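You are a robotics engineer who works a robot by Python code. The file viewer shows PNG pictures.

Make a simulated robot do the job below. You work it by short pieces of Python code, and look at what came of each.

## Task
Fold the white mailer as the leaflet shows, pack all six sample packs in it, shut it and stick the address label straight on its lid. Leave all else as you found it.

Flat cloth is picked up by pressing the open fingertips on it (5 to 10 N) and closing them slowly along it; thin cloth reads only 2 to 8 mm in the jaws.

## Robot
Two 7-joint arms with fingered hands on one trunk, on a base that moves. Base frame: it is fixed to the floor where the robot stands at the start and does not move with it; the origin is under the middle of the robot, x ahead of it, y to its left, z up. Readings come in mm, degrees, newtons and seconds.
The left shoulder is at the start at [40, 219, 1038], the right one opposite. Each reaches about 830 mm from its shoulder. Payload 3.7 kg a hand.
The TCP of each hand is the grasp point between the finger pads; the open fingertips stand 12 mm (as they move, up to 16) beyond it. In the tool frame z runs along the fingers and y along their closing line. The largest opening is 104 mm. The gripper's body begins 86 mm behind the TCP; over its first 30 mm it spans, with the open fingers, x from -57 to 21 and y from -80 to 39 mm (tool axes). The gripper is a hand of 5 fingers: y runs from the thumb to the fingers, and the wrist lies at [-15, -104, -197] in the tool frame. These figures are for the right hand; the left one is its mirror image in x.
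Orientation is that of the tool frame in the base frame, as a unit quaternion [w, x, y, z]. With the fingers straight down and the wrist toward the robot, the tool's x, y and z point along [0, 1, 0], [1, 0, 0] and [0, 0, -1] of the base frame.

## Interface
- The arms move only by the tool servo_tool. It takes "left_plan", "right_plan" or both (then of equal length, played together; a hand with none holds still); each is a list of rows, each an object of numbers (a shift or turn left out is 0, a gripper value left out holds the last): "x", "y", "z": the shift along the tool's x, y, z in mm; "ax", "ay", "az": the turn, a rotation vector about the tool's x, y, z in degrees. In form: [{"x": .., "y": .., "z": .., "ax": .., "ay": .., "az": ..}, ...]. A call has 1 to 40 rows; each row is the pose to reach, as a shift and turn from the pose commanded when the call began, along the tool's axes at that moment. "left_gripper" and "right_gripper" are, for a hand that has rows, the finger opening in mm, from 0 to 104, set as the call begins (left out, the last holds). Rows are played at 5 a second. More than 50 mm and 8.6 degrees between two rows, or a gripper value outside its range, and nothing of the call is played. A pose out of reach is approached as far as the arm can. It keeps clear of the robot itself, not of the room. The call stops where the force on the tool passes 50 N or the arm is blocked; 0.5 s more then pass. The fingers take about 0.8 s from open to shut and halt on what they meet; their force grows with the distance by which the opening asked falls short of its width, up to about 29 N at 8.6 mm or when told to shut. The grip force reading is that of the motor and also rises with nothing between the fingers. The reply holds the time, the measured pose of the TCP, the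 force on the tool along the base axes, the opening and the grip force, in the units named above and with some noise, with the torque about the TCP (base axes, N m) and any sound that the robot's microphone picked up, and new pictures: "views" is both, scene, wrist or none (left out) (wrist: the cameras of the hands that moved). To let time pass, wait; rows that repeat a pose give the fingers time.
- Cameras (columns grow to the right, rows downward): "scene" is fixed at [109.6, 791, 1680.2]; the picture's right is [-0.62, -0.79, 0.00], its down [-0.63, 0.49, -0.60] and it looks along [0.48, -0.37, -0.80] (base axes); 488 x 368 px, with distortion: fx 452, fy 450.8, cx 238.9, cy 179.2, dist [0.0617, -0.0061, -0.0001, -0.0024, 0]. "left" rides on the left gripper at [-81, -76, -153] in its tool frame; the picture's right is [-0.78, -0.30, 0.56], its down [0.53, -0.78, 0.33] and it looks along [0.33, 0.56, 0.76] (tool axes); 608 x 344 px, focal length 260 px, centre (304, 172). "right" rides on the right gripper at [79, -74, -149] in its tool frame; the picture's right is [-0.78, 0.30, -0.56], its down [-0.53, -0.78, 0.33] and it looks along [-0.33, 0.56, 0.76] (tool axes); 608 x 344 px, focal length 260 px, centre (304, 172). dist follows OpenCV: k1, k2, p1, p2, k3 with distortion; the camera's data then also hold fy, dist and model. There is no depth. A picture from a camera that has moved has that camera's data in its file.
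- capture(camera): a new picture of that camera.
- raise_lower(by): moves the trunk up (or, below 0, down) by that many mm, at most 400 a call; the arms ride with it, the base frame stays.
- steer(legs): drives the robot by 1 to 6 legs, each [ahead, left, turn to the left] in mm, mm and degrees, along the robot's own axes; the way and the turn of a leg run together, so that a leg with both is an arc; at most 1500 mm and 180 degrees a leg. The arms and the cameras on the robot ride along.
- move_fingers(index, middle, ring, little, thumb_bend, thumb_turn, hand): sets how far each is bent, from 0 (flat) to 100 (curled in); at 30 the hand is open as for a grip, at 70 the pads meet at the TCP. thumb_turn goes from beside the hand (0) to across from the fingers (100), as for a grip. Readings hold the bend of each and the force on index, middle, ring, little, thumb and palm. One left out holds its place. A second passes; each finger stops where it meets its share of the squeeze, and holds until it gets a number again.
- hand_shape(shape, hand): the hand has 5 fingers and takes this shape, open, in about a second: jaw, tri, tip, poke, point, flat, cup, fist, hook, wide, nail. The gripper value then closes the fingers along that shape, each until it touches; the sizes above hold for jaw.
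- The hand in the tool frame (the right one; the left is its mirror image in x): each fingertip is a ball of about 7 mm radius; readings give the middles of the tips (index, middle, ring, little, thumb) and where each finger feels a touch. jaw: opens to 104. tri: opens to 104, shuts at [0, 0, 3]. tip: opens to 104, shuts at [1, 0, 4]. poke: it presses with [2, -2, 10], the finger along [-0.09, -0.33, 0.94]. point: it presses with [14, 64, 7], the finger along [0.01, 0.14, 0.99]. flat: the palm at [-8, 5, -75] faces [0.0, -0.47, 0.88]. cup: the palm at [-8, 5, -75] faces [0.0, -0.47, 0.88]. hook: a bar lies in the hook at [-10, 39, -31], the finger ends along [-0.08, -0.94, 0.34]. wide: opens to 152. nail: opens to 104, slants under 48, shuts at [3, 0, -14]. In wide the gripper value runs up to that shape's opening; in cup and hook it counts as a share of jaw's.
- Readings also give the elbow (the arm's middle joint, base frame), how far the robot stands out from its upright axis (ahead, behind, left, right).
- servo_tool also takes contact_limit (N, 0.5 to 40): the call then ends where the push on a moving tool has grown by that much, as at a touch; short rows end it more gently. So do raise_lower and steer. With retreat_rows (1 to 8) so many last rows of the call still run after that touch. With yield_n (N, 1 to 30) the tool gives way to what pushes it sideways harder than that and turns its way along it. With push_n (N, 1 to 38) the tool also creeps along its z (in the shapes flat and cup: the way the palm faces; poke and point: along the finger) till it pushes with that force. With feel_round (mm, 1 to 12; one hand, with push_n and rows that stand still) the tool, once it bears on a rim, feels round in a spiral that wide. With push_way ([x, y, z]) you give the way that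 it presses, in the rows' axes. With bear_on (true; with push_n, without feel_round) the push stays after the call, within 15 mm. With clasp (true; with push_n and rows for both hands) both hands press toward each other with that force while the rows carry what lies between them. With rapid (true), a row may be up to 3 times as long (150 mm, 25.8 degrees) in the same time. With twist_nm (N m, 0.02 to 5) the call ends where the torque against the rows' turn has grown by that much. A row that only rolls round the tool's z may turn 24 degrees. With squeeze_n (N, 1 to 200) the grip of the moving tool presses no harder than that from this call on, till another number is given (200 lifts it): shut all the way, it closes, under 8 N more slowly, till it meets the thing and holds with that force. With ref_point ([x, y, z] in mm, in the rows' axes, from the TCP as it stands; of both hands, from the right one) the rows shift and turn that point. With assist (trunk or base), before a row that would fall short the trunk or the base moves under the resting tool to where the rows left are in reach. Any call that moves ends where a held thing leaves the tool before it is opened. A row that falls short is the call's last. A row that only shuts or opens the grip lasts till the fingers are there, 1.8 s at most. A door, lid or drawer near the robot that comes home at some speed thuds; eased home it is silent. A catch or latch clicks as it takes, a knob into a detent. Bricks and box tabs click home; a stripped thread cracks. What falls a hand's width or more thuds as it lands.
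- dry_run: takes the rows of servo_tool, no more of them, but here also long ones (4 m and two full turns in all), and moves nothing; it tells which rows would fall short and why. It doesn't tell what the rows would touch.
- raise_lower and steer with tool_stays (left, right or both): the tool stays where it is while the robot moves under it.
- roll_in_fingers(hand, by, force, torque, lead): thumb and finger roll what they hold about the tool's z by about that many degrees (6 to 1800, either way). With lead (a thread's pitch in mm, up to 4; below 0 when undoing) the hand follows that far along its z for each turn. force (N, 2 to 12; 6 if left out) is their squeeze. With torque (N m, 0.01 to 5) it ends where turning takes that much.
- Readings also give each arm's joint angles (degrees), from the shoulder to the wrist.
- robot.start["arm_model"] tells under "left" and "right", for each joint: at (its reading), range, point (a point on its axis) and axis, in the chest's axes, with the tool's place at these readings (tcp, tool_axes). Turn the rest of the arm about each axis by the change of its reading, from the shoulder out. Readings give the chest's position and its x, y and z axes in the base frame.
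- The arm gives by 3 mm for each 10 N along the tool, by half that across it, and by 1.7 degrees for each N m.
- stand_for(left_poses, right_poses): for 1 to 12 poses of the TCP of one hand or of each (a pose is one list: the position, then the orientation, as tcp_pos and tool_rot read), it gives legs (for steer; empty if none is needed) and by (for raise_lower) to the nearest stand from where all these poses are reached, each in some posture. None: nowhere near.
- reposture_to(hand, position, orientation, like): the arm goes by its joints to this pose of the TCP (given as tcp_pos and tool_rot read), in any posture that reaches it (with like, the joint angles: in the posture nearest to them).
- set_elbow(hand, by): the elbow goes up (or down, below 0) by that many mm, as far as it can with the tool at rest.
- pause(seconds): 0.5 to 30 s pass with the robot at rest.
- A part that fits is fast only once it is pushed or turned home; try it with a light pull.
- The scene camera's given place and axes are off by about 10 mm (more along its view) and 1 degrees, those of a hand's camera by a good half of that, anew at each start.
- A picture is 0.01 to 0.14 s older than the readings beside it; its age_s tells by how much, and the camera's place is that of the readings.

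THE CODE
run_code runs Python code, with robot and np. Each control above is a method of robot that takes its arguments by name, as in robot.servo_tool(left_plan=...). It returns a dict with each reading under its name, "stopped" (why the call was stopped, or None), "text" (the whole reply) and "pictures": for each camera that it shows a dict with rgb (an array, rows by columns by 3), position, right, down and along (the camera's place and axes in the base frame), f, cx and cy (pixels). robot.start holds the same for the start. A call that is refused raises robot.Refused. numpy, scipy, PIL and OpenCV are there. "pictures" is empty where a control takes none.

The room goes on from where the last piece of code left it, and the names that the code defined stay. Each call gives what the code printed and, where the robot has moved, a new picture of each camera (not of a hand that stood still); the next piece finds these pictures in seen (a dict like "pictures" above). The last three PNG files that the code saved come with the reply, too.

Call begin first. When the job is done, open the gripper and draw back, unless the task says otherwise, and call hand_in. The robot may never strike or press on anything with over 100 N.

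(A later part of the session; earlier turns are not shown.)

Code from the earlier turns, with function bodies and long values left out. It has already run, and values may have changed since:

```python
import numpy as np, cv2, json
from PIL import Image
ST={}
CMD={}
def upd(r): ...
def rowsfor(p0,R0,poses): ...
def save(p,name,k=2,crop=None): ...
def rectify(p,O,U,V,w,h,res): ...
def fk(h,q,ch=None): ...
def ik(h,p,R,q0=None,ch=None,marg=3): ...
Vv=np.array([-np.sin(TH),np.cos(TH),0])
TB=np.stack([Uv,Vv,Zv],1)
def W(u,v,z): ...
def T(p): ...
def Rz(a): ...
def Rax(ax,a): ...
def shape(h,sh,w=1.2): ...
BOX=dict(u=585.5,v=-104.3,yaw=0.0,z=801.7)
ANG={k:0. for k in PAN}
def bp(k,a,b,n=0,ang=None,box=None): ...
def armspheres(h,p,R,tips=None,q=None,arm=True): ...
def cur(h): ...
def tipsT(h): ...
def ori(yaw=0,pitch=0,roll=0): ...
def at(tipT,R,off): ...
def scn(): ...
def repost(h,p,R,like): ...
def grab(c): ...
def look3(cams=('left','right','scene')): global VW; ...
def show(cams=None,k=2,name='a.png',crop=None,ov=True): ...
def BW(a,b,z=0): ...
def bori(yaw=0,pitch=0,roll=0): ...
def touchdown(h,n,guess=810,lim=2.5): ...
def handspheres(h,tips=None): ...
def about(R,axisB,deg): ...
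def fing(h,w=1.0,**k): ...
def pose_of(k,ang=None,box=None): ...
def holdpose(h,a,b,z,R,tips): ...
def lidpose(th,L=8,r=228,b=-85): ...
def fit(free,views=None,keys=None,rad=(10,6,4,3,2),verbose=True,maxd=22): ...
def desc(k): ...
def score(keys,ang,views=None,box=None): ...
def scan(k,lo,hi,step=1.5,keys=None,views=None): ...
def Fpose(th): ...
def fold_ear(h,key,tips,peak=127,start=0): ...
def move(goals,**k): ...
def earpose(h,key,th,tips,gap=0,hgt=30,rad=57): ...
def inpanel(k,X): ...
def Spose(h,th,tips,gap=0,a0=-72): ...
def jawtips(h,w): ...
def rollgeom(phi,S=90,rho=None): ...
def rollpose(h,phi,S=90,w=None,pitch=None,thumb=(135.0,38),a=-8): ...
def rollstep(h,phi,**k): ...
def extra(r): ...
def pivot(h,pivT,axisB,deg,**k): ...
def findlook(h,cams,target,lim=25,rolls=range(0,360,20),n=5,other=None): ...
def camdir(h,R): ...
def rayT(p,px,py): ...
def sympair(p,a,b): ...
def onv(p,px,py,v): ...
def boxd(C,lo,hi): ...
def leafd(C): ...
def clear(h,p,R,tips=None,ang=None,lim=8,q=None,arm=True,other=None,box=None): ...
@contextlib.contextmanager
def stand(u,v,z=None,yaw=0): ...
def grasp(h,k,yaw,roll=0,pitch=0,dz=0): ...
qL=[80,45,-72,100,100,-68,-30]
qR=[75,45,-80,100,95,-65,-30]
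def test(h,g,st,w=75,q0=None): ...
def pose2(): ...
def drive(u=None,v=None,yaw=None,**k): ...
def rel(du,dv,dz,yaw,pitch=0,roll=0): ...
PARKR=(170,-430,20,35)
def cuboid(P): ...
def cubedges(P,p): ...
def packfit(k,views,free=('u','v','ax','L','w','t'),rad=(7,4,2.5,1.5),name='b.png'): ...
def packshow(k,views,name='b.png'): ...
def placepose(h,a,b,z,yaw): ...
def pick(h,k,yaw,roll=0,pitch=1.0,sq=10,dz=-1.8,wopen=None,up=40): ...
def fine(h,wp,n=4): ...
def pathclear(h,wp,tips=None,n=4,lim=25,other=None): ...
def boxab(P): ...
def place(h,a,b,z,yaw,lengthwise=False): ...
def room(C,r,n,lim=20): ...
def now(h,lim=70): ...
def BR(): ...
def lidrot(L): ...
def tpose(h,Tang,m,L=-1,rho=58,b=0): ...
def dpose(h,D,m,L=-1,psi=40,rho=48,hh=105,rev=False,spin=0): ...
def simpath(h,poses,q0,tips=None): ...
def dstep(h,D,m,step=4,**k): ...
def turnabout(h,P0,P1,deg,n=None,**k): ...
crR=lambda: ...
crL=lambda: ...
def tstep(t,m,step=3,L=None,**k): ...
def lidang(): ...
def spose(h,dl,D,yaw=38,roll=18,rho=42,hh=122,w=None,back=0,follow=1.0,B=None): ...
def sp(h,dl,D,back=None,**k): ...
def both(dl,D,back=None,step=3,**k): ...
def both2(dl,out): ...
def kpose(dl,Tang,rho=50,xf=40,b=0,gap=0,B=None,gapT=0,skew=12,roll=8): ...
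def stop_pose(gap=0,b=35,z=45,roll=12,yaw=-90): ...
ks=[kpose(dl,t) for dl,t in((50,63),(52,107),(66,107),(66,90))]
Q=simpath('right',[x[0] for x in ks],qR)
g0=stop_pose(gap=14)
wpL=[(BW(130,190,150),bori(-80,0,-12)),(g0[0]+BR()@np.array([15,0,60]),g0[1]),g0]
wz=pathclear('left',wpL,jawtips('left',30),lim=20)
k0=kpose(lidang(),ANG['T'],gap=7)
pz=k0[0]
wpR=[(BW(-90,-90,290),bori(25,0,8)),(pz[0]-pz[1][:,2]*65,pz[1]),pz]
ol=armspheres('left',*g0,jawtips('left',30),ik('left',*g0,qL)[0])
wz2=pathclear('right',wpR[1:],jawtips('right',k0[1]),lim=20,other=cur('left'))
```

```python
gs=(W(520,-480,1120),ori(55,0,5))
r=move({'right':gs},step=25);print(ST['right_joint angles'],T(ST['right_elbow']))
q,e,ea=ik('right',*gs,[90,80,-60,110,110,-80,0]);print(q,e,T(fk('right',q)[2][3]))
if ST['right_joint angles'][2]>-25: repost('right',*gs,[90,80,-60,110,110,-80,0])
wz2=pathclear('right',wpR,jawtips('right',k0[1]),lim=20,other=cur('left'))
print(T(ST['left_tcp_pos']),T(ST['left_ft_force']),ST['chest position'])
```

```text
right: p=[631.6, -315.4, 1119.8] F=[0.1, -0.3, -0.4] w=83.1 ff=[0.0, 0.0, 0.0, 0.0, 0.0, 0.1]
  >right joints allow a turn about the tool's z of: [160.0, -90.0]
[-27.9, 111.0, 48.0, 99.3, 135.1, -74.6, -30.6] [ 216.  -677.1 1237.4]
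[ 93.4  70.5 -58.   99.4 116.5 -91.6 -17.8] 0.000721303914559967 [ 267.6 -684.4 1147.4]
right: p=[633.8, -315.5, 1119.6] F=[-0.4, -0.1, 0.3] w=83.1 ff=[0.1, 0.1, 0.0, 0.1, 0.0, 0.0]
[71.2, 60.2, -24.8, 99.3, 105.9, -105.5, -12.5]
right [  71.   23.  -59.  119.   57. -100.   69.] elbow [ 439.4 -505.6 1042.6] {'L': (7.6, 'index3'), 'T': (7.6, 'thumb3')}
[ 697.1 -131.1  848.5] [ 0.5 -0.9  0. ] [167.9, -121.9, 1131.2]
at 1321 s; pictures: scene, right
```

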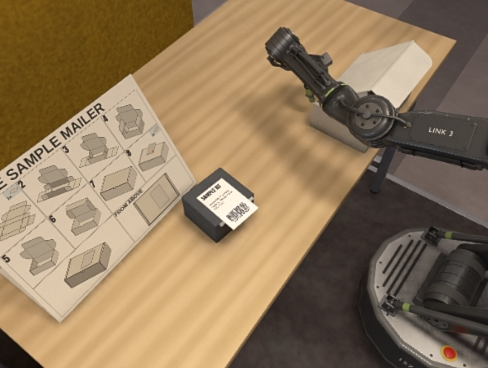

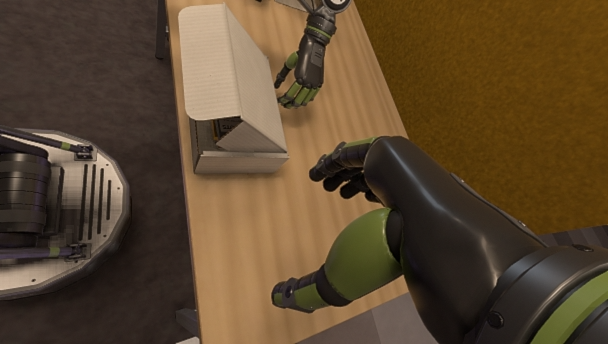

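```python
look3();fit(['u','v','yaw','L','T'],rad=(5,3,2));fit(['u','v','yaw','L','T','B','F'],rad=(3,2))
r=move({'left':stop_pose(gap=1.0)},step=3,quiet=True,contact_limit=2);print(r.get('stopped'),r['left_finger forces'])
k0=kpose(lidang(),ANG['T'],gap=7);pz=k0[0];wpR=[wpR[0],(pz[0]-pz[1][:,2]*65,pz[1]),pz]
r=move({'right':wpR[:2]},step=20,quiet=True);print(ST['right_joint angles'])
r=move({'right':pz},step=6,quiet=True,contact_limit=3,right_gripper=float(k0[1]));print(r.get('stopped'),r['right_finger forces'])
look3();fit(['u','v','yaw','L','T'],rad=(4,3,2));show();print(lidang())
```

```text
{'u': 586.9, 'v': -183.8, 'yaw': -1.6, 'L': 50.0, 'T': 65.7} med 0.36 n 716
{'u': 585.2, 'v': -183.8, 'yaw': -1.6, 'L': 51.3, 'T': 65.7, 'B': 89.8, 'F': 92.3} med 0.28 n 715
None [0.0, 0.0, 0.0, 0.0, 0.0, 0.0]
[80.6, 24.2, -57.4, 119.1, 63.5, -101.7, 69.9]
None [0.1, 0.0, 0.0, 0.0, 0.0, 0.0]
{'u': 584.3, 'v': -185.7, 'yaw': -1.5, 'L': 50.3, 'T': 67.1} med 0.44 n 405
50.11227715087324
at 1329 s; pictures: scene, right, left
```

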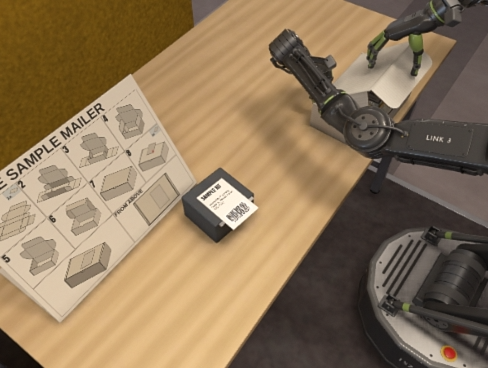

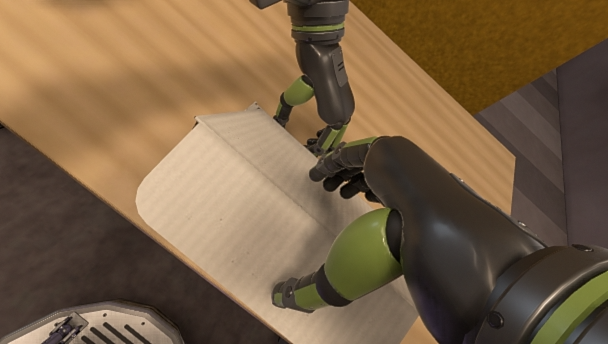

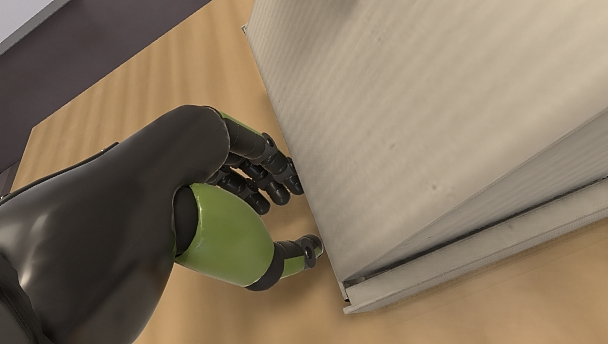

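```python
BOX.update(u=586,v=-184,yaw=-1.5);ANG.update(B=89.8,F=87.7)
WL=[84]
def kstep(dl,t,step=3,**k):
    pz,w,pit,an=kpose(dl,t,**k);kw={}
    if abs(w-WL[0])>=3.1: kw['right_gripper']=float(w);WL[0]=w
    r=move({'right':pz},step=step,astep=2.5,hold=2,quiet=True,**kw)
    print(dl,t,'w',round(w,1),r['right_width'],T(r['right_ft_force']),r['right_finger forces'],'| stop',r['left_finger forces'],r.get('stopped'));return r
for t in(66,78,88,98,106): r=kstep(51,t)
ANG.update(T=104,L=51)
look3();scan('L',40,70);scan('T',80,120);fit(['u','v','yaw','L','T','F'],rad=(4,3,2));show();print(lidang())
```

```text
51 66 w 76.0 77.0 [-0.1  0.4  0.1] [0.0, 0.0, 0.0, 0.0, 0.6, 0.1] | stop [0.0, 0.0, 0.0, 0.0, 0.0, 0.0] None
51 78 w 72.2 73.5 [-1.2  0.3  0.6] [0.0, 0.0, 0.0, 0.0, 1.4, 0.0] | stop [0.0, 0.1, 0.0, 0.0, 0.0, 0.0] None
51 88 w 68.4 69.1 [-1.8  0.9  1.5] [0.0, 0.1, 0.0, 0.0, 1.6, 0.1] | stop [1.5, 0.0, 0.1, 0.0, 0.1, 0.1] None
51 98 w 64.1 66.6 [-3.3  0.9  0.7] [0.0, 0.0, 0.0, 0.0, 3.4, 0.0] | stop [1.2, 0.1, 0.0, 0.0, 0.0, 0.0] None
51 106 w 60.3 60.4 [-3.6 -0.1  1.8] [0.0, 0.0, 0.0, 0.0, 4.1, 0.0] | stop [2.3, 0.1, 0.1, 0.1, 0.0, 0.0] None
L -> 53.5 [(53.5, 1693), (64.0, 758), (49.0, 743)]
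T -> 99.5 [(99.5, 932), (90.5, 431)]
{'u': 588.0, 'v': -184.8, 'yaw': -1.7, 'L': 54.2, 'T': 97.9, 'F': 87.0} med 0.27 n 517
53.95711224284193
at 1336 s; pictures: scene, right
```

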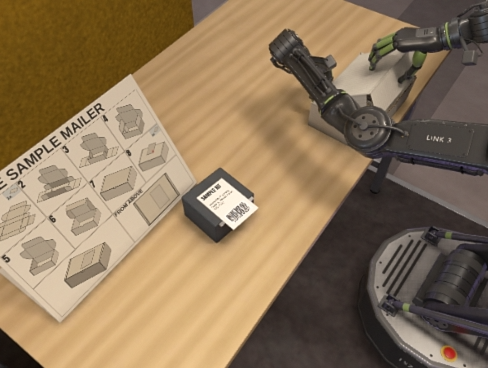

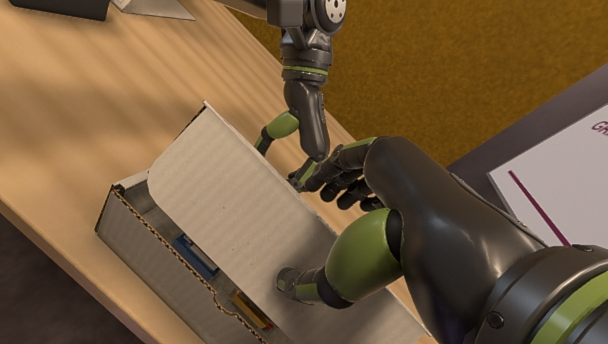

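```python
def tipinfo():
    Rb=Rz(-BOX['yaw']);o=np.array([BOX['u'],BOX['v'],BOX['z']])
    tip=Rb@(bp('T',399.5,0,-1.35)-o);ft=Rb@(bp('F',-163.5,0,1.35)-o);hg=Rb@(bp('L',163.5,0,0)-o)
    print('tip',tip.round(1),'wall top inner',ft.round(1),'r tip',np.linalg.norm(tip-hg).round(1),'r wall',np.linalg.norm(ft-hg).round(1))
tipinfo();BOX['u']=588
r=kstep(55,108);r=kstep(58,108)
ANG.update(L=58,T=103)
look3();fit(['u','v','yaw','L','T','F','B'],rad=(4,3,2));show(['right','scene']);tipinfo()
```

```text
tip [-84.3   0.  108.3] wall top inner [-84.4  -0.   82. ] r tip 168.2 r wall 166.2
55 108 w 59.3 60.6 [-2.9  1.   2.1] [0.0, 0.0, 0.1, 0.0, 3.2, 0.1] | stop [2.0, 0.0, 0.0, 0.0, 0.0, 0.0] None
58 108 w 59.3 61.7 [-3.5  0.2  1.5] [0.1, 0.1, 0.1, 0.0, 3.6, 0.1] | stop [2.3, 0.0, 0.0, 0.1, 0.0, 0.0] None
{'u': 588.9, 'v': -184.6, 'yaw': -1.9, 'L': 59.9, 'T': 106.7, 'F': 87.2, 'B': 90.2} med 0.4 n 453
tip [-75.5  -0.   86.5] wall top inner [-84.2  -0.   82. ] r tip 156.7 r wall 165.4
at 1339 s; pictures: scene, right, a.png
```

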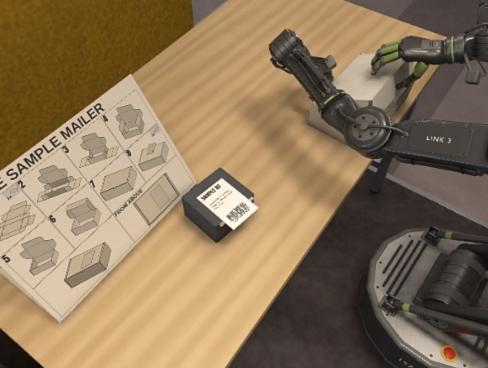

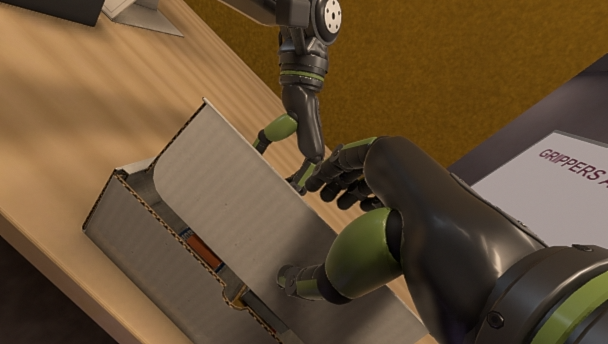

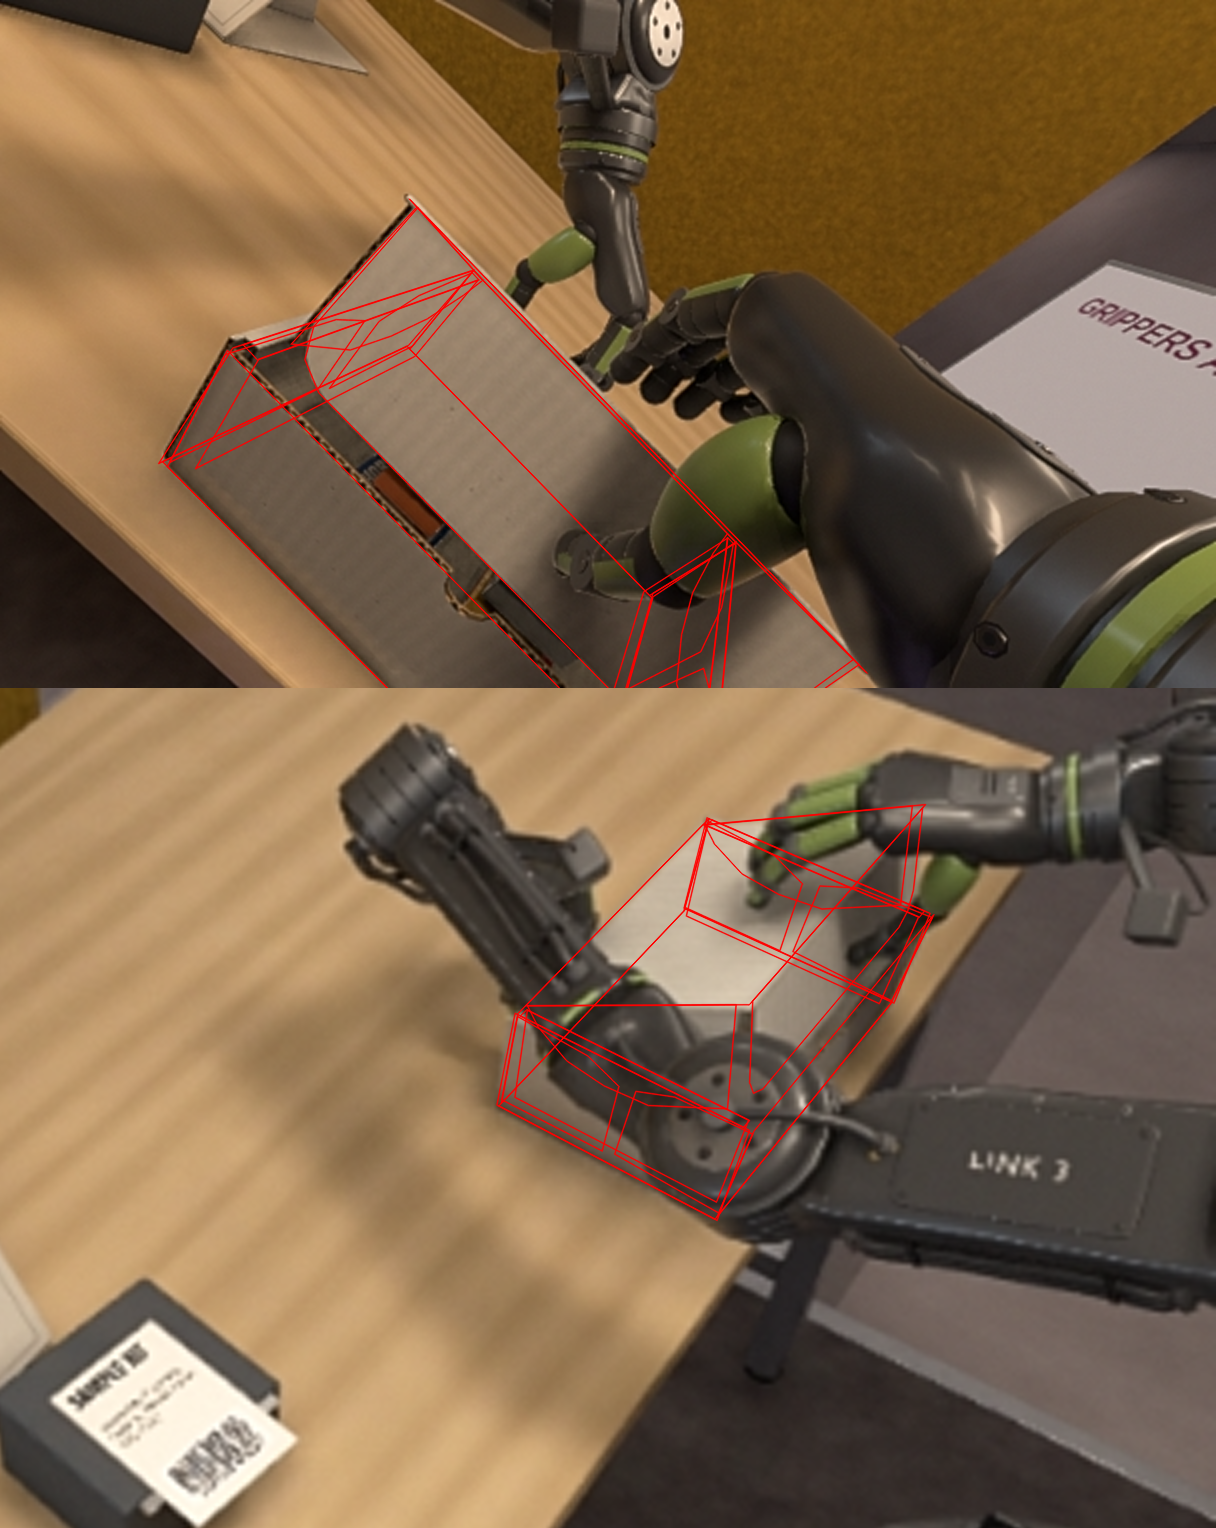

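```python
for dl in(62,65,67): r=kstep(dl,106)
ANG.update(L=67,T=105)
look3();fit(['u','v','yaw','L','T','F','B'],rad=(4,3,2));tipinfo();show(['right'])
```

```text
62 106 w 60.3 59.7 [-2.7  0.1  2.1] [0.1, 0.1, 0.1, 0.0, 2.6, 0.0] | stop [1.9, 0.1, 0.1, 0.1, 0.0, 0.0] None
65 106 w 60.3 59.7 [-3.5 -0.6  0.8] [0.1, 0.0, 0.0, 0.1, 2.2, 0.0] | stop [1.3, 0.0, 0.1, 0.0, 0.0, 0.1] None
67 106 w 60.3 60.7 [-3.1 -0.9  2.1] [0.0, 0.0, 0.0, 0.0, 3.0, 0.0] | stop [2.5, 0.1, 0.0, 0.1, 0.0, 0.0] None
{'u': 590.0, 'v': -184.3, 'yaw': -1.9, 'L': 65.1, 'T': 100.6, 'F': 87.1, 'B': 91.2} med 0.42 n 400
tip [-84.5   0.   71.2] wall top inner [-84.3   0.   82. ] r tip 164.7 r wall 164.2
at 1343 s; pictures: scene, right, a.png
```

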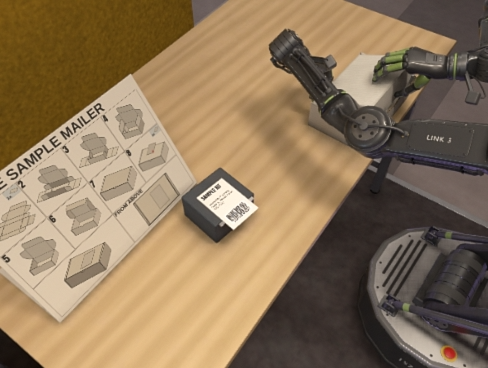

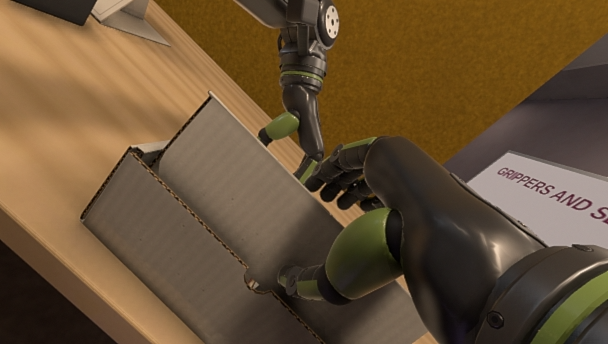

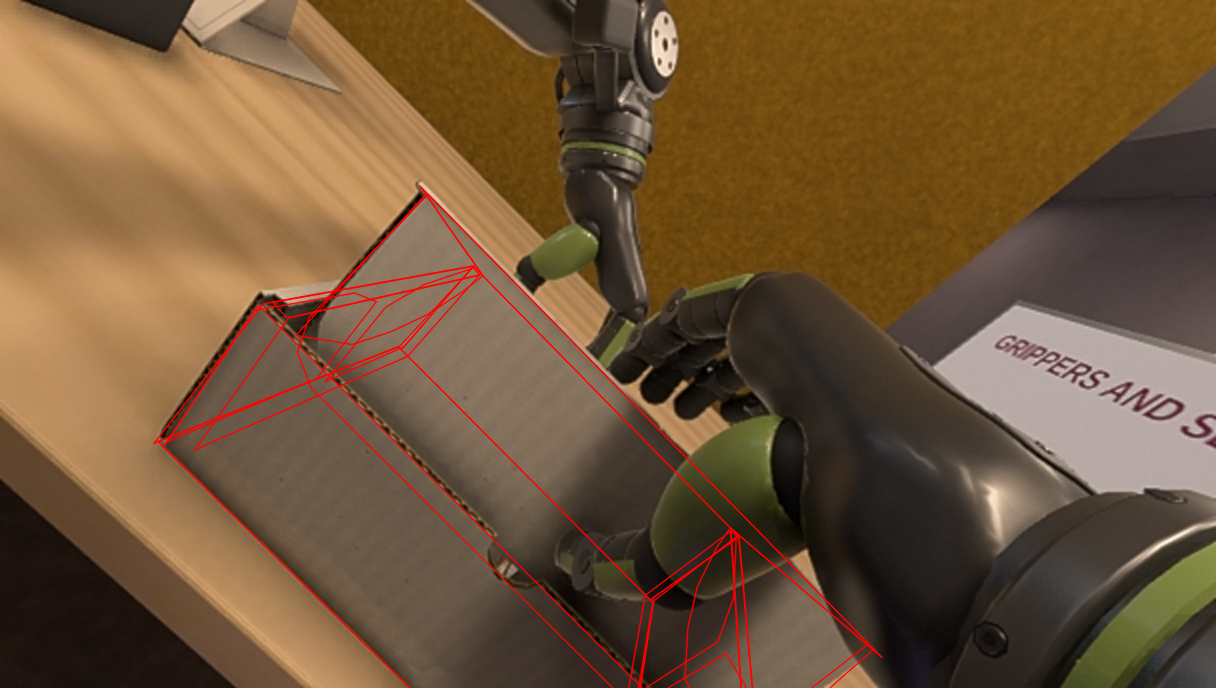

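```python
for i in range(2):
    p,R=CMD['right'];WL[0]-=5
    r=move({'right':(p-R[:,1]*2.5,R)},step=1,hold=4,quiet=True,right_gripper=float(WL[0]));print(WL,r['right_finger forces'],T(r['right_ft_force']))
    if sum(r['right_finger forces'][:3])>1.0: break
def tipsB(h): return ((tipsT(h)-np.array([BOX['u'],BOX['v'],BOX['z']]))@Rz(BOX['yaw'])).round(1)
print(tipsB('right'))
p,R=CMD['right']
r=move({'right':(p+BR()@np.array([-8,0,0]),R)},step=2,hold=2,quiet=True);print(r['right_finger forces'],T(r['right_ft_force']))
r=fing('right',0.6,thumb_bend=35);print(tipsB('right'))
ANG.update(L=70,T=100)
look3();fit(['u','v','yaw','L','T','F','B'],rad=(4,3,2));tipinfo();show(['right'],ov=False)
```

```text
[55.32711108948965] [1.4, 0.0, 0.0, 0.1, 2.8, 0.0] [-2.4 -0.1  1.9]
[[-28.2  15.  134.3]
 [-22.6  -1.7 136.1]
 [-18.9 -17.  140.4]
 [-18.9 -32.  151.9]
 [-79.  -13.6  93.9]]
[2.3, 0.0, 0.0, 0.1, 0.1, 0.0] [ 1.4 -0.2  1. ]
[48.0, 50.0, 55.0, 54.0, 36.0, 100.0] [-2.5, -52.9, 2.7] [1.9, 0.0, 0.0, 0.1, 0.0, 0.0]
[[ -35.    17.1  134.2]
 [ -31.6   -0.1  134.1]
 [ -31.4  -17.7  135.1]
 [ -32.6  -32.5  148. ]
 [-100.4  -20.5   86.3]]
{'u': 587.5, 'v': -184.1, 'yaw': -1.8, 'L': 68.9, 'T': 97.3, 'F': 86.3, 'B': 89.6} med 0.38 n 394
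tip [-86.1  -0.   65.9] wall top inner [-85.5   0.   81.9] r tip 168.9 r wall 167.5
at 1348 s; pictures: scene, right, a.png
```

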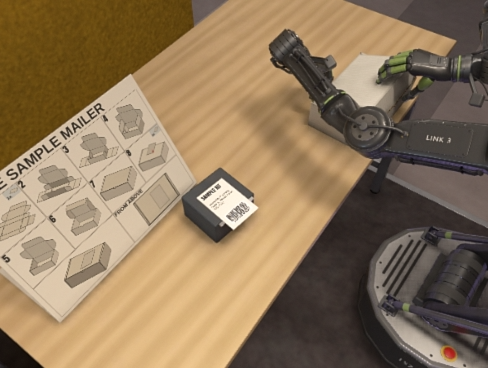

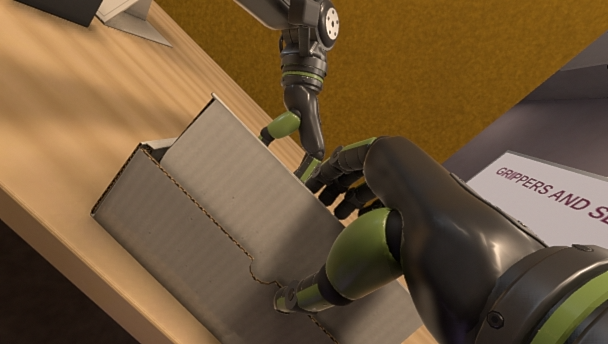

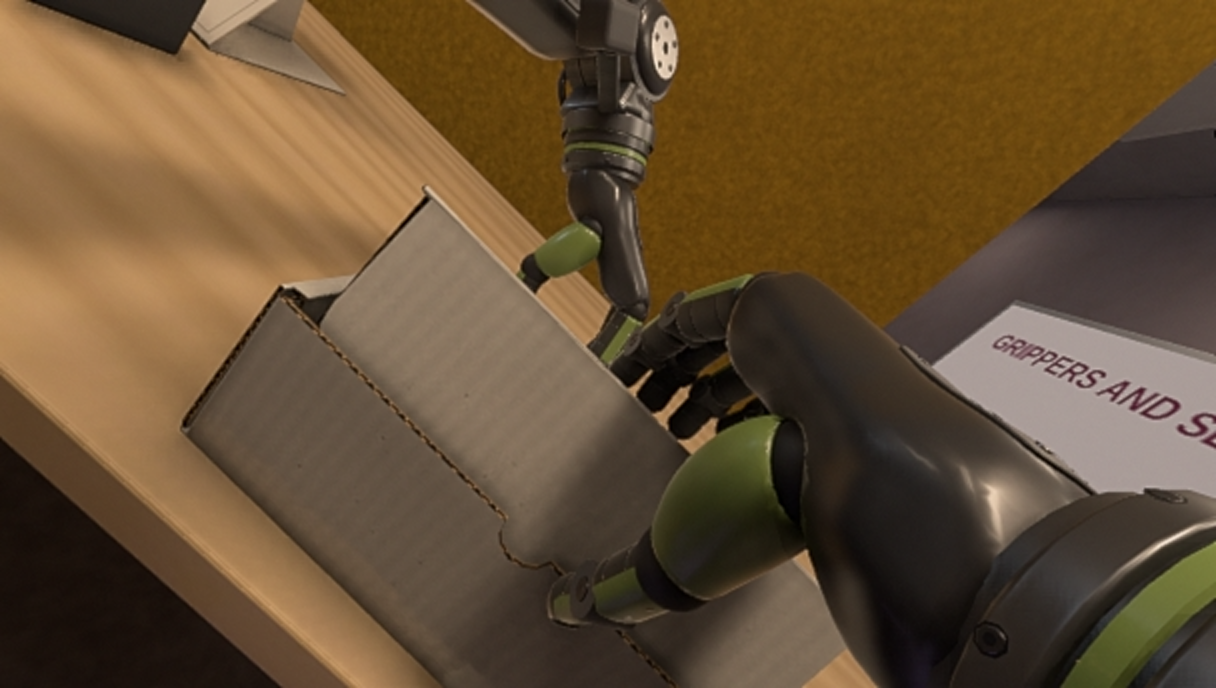

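```python
p0,R0=CMD['right']
for dz in(10,20,28,35,40,43):
    g=(p0+BR()@np.array([-dz*0.15,0,-dz]),R0)
    r=move({'right':g},step=2,hold=2,quiet=True);CMD['right']=g
    print(dz,tipsB('right')[:3,2],T(r['right_ft_force']),r['right_finger forces'],r['left_finger forces'][0],extra(r))
    if r['right_ft_force'][2]>9: break
ANG.update(L=88,T=88)
look3();fit(['u','v','yaw','L','F','B'],rad=(4,3,2));show(['right','left','scene'],ov=False)
```

```text
10 [124.8 125.2 126.2] [1.4 0.4 2. ] [2.5, 0.1, 0.1, 0.0, 0.0, 0.0] 0.9 []
20 [115.5 115.7 116.7] [-1.1  0.3  3.3] [2.3, 0.0, 0.0, 0.0, 0.0, 0.1] 1.4 []
28 [105.8 106.  107. ] [ 0.2 -0.5  2.6] [1.7, 0.0, 0.0, 0.0, 0.1, 0.1] 0.3 []
35 [ 99.8 100.  101. ] [ 1.  -0.8  1.3] [1.7, 0.3, 0.1, 0.0, 0.1, 0.0] 0.9 []
40 [95.3 95.5 96.5] [ 0.3 -0.6  2.2] [1.3, 0.4, 0.0, 0.0, 0.1, 0.0] 0.9 []
43 [90.6 90.8 91.8] [ 0.  -0.2  1.5] [1.1, 0.5, 0.0, 0.1, 0.1, 0.1] 1.1 []
{'u': 588.5, 'v': -184.3, 'yaw': -1.9, 'L': 88.5, 'F': 86.4, 'B': 90.4} med 0.49 n 602
at 1357 s; pictures: scene, right
```

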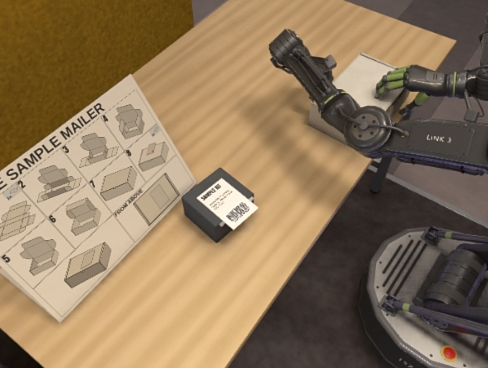

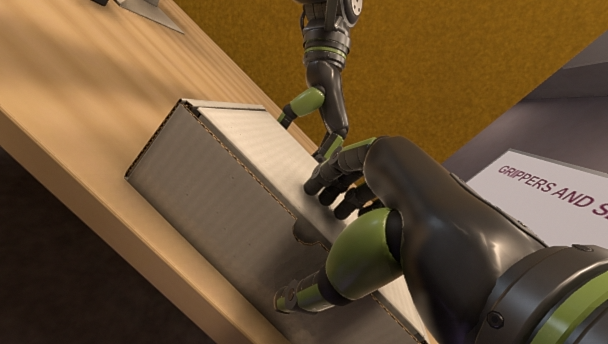

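```python
for dz in(45,47,49,51):
    g=(p0+BR()@np.array([-dz*0.15,0,-dz]),R0)
    r=move({'right':g},step=1,hold=3,quiet=True);CMD['right']=g
    print(dz,tipsB('right')[:3,2],T(r['right_ft_force']),r['right_finger forces'],extra(r))
    if r['right_ft_force'][2]>5: break
upd(robot.pause(seconds=2))
p,R=CMD['right']
r=move({'right':(p+[0,0,14],R)},step=2,hold=2,quiet=True);print(r['right_finger forces'],extra(r))
r=move({'right':(p+BR()@np.array([-20,-10,110]),R)},step=15,quiet=True)
p,R=CMD['left']
r=move({'left':[(p+BR()@np.array([14,0,0]),R),(p+BR()@np.array([14,60,110]),R),(BW(20,290,140),bori(-75,35))]},step=15,quiet=True)
look3();fit(['u','v','yaw','L','F','B'],rad=(4,3,2));show(ov=False)
```

```text
45 [89.  89.2 90.2] [0.7 0.4 1.3] [1.1, 0.6, 0.0, 0.0, 0.1, 0.0] []
47 [86.8 87.  88. ] [ 0.7 -0.6  2.1] [1.1, 0.9, 0.1, 0.0, 0.0, 0.1] []
49 [84.7 84.8 85.9] [0.7 0.5 2.5] [1.0, 1.4, 0.1, 0.0, 0.0, 0.0] []
51 [85.5 87.9 86.6] [-1.6 -1.3  4.2] [1.3, 2.8, 0.0, 0.0, 0.0, 0.1] []
[0.0, 0.0, 0.0, 0.1, 0.0, 0.0] []
  !! right hand out of reach, approached as far as the arm can: row 4 (row 4: joint 4 at its end (1 is at the shoulder); short by 5.0 mm and 0.0 degrees)
{'u': 589.7, 'v': -180.0, 'yaw': -1.5, 'L': 88.8, 'F': 89.3, 'B': 92.2} med 0.46 n 1512
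at 1374 s; pictures: scene, right, left
```

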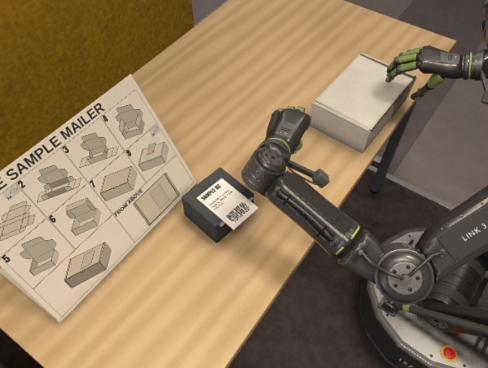

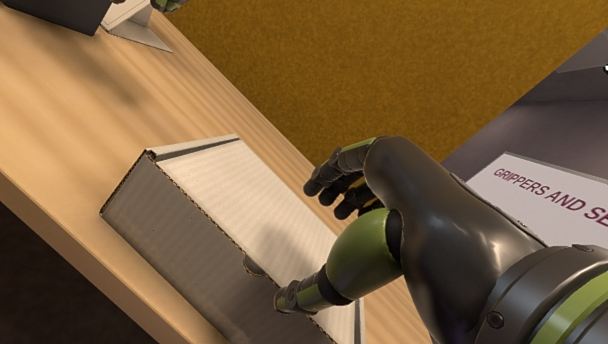

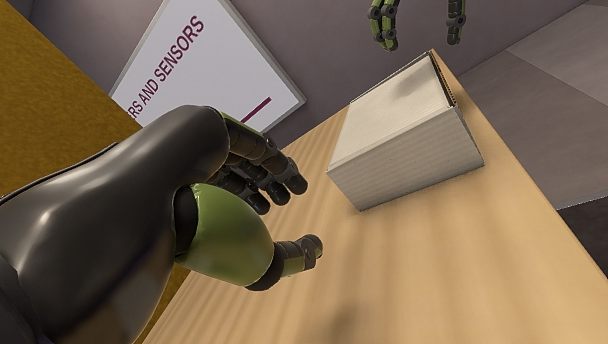

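View /workdir/runs/start0/a.png

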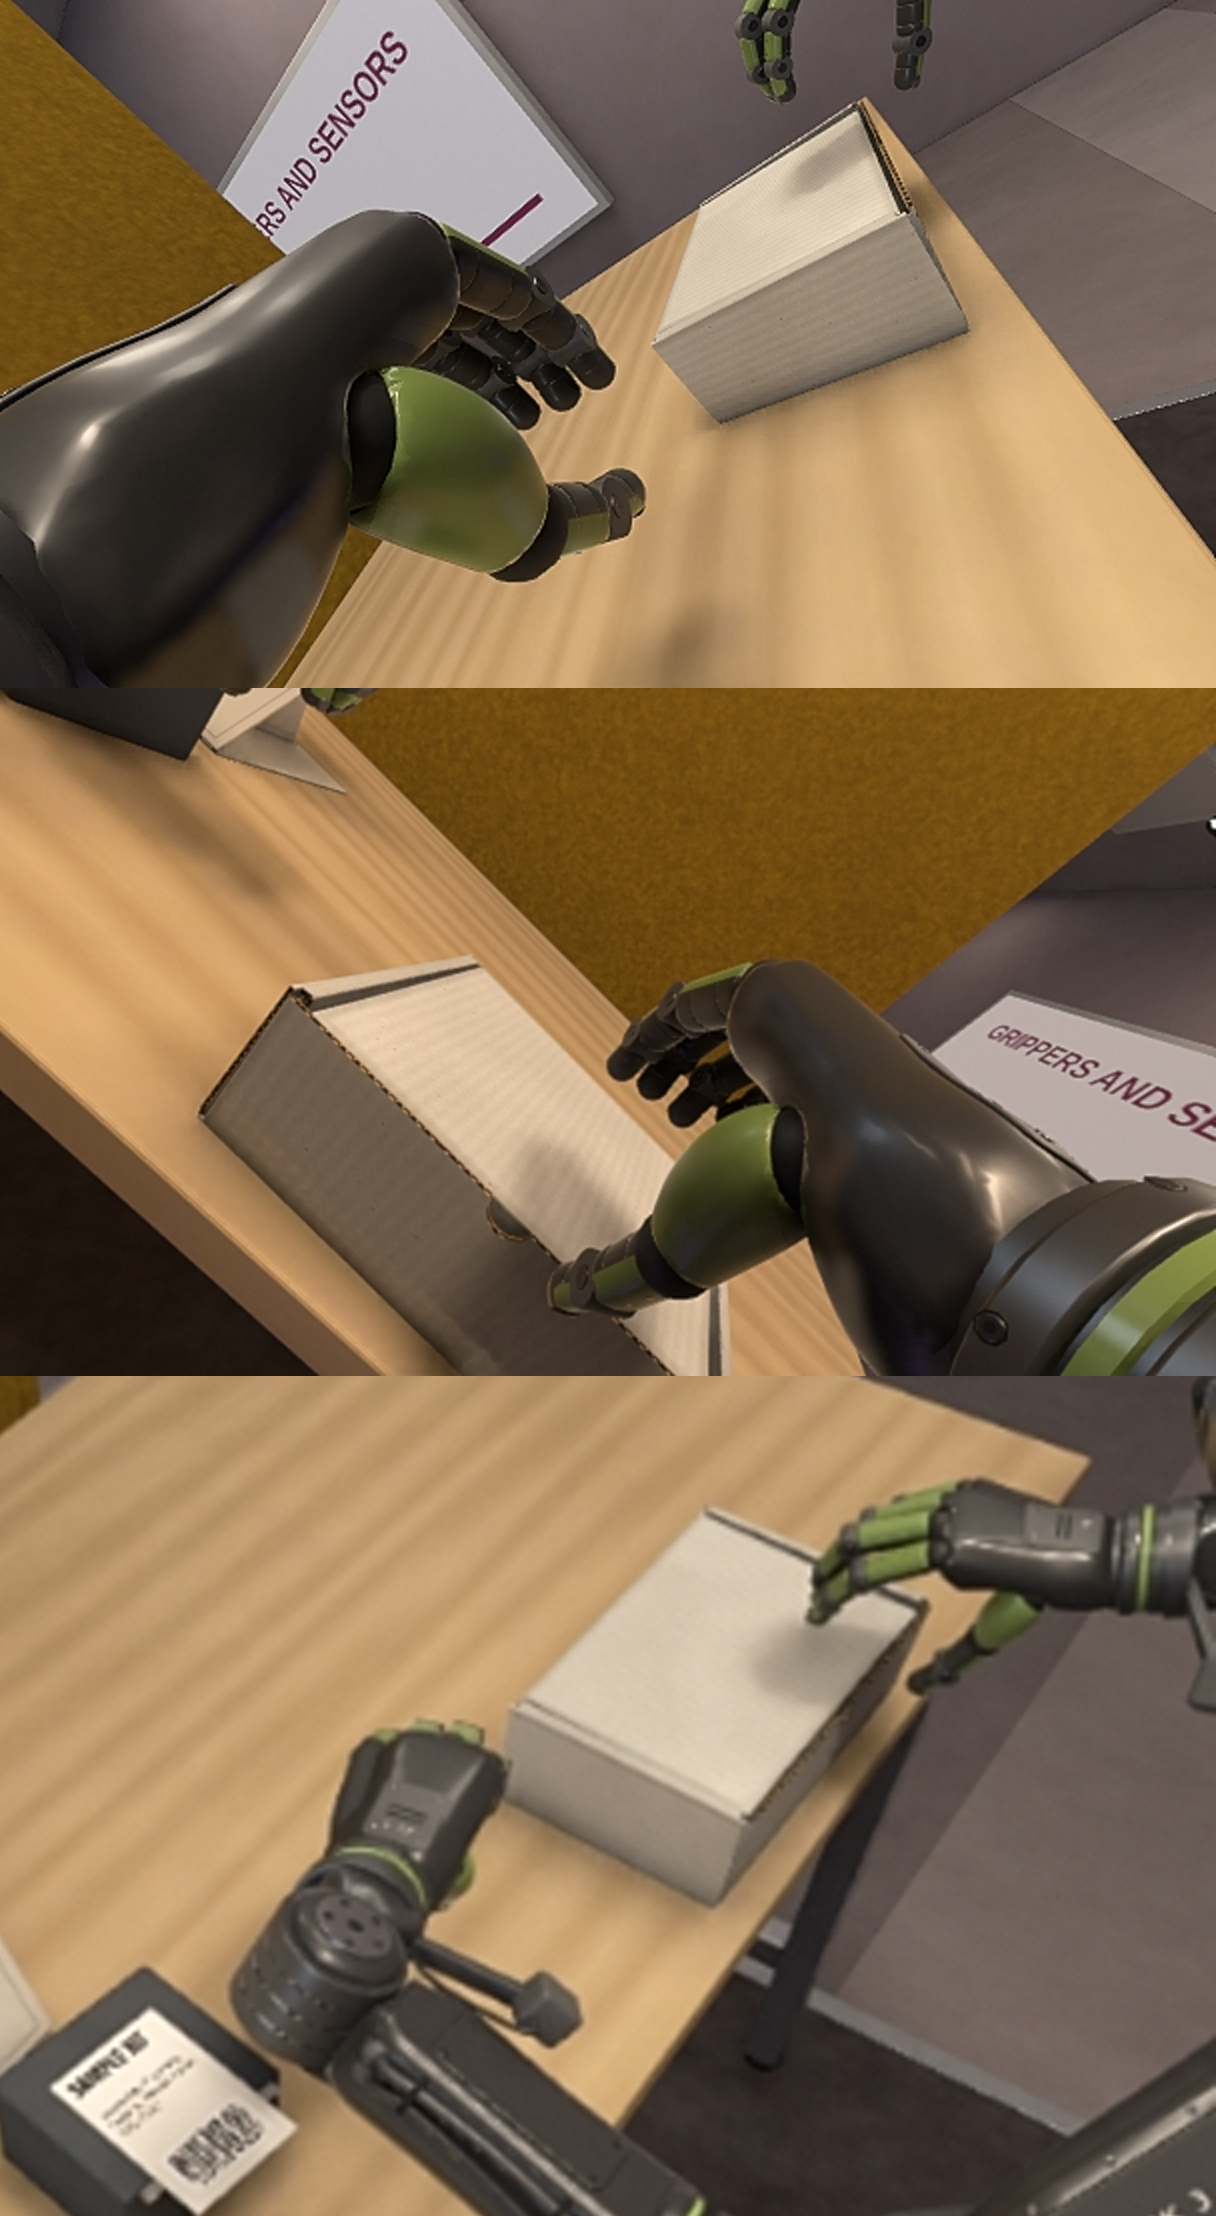

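```python
shape('right','jaw',0.6)
gr=rel(*PARKR);wp=[(W(520,-400,1060),ori(30,15)),gr];pathclear('right',wp)
r=move({'right':wp},quiet=True,right_gripper=40)
r=move({'left':(W(560,120,1060),ori(-45,25))},quiet=True)
drive(125,120,0)
g=(W(745,400,1020),ori(-5,35));pathclear('left',[g],lim=40)
r=move({'left':g});LF1=grab('left');save(LF1,'a.png',2.2)
```

```text
right [ 117.  111.  -55.  116.  128. -112.  -12.] elbow [  51.1 -680.3 1097.1] {'SHORT': (8, 2, array([ 517.5, -347.1, 1028.7]))}
  !! right hand out of reach, approached as far as the arm can: row 1 (row 1: joint 4 at its end (1 is at the shoulder); short by 25.0 mm and 2.0 degrees)
drive [123.8 113.2  -0.1] z 1129.9 None []
left [ 39.  43. -18. 106.  30. -59.  24.] elbow [329.4 540.3 958.9] {}
left: p=[602.5, 594.1, 1021.2] F=[0.2, 0.2, 0.0] w=27.8 ff=[0.1, 0.0, 0.1, 0.1, 0.1, 0.0]
  >left joints allow a turn about the tool's z of: [140.0, -110.0]
at 1385 s; pictures: scene, right, left, a.png
```

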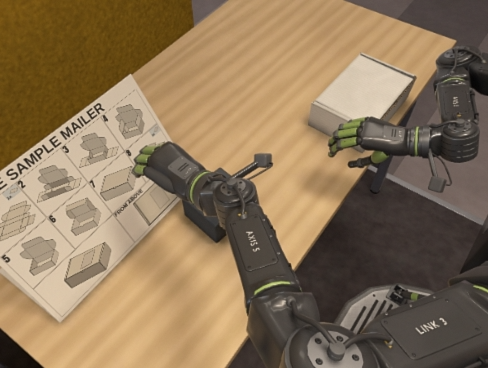

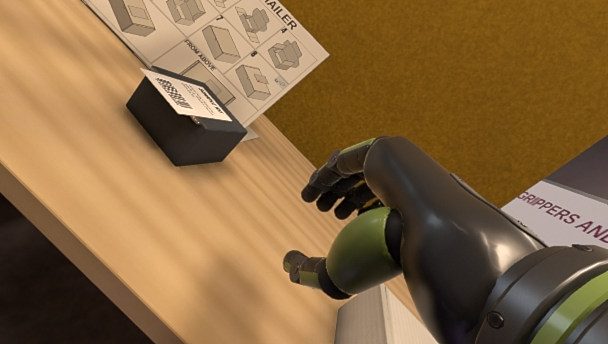

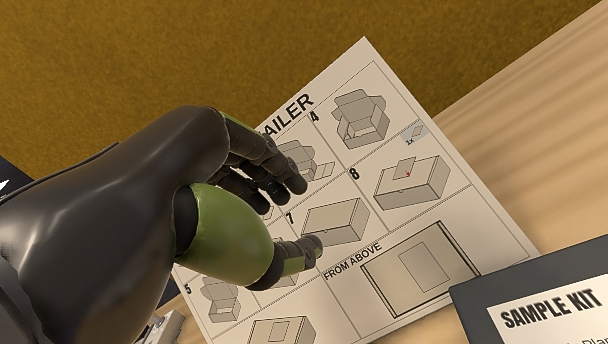

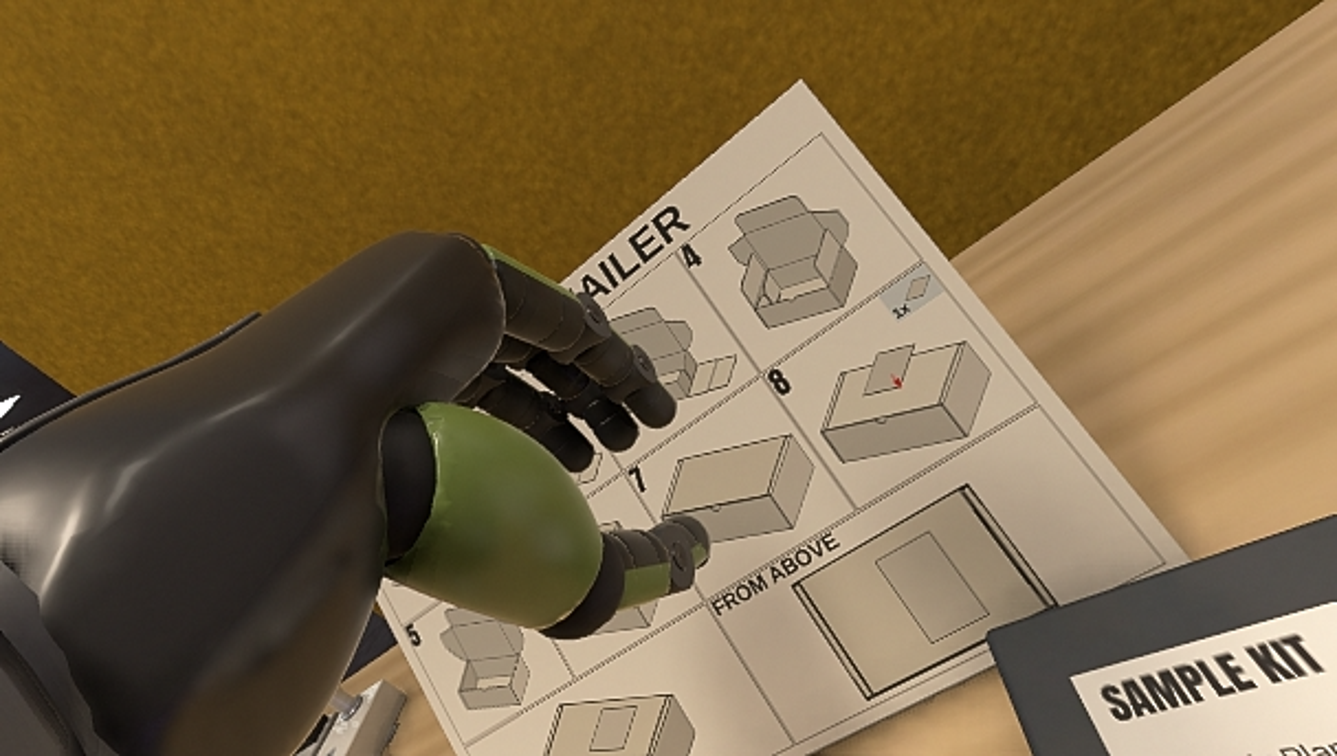

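```python
print(T(ST['right_tcp_pos']),ST['right_joint angles'])
dv=np.array([149,0,264.]);dv/=np.linalg.norm(dv)
o=TB@(np.array([793,480,800.])+dv*200)
im=rectify(LF1,o,-Vv,-(TB@dv),1100,1000,0.2);Image.fromarray(im).save('a.png')
LR1=grab('right');save(LR1,'b.png',8,crop=(115,55,260,175))
```

```text
[509.7 100.9 935. ] [59.1, 31.0, -88.6, 144.0, -10.2, -94.4, 73.2]
at 1385 s; pictures: a.png, b.png
```

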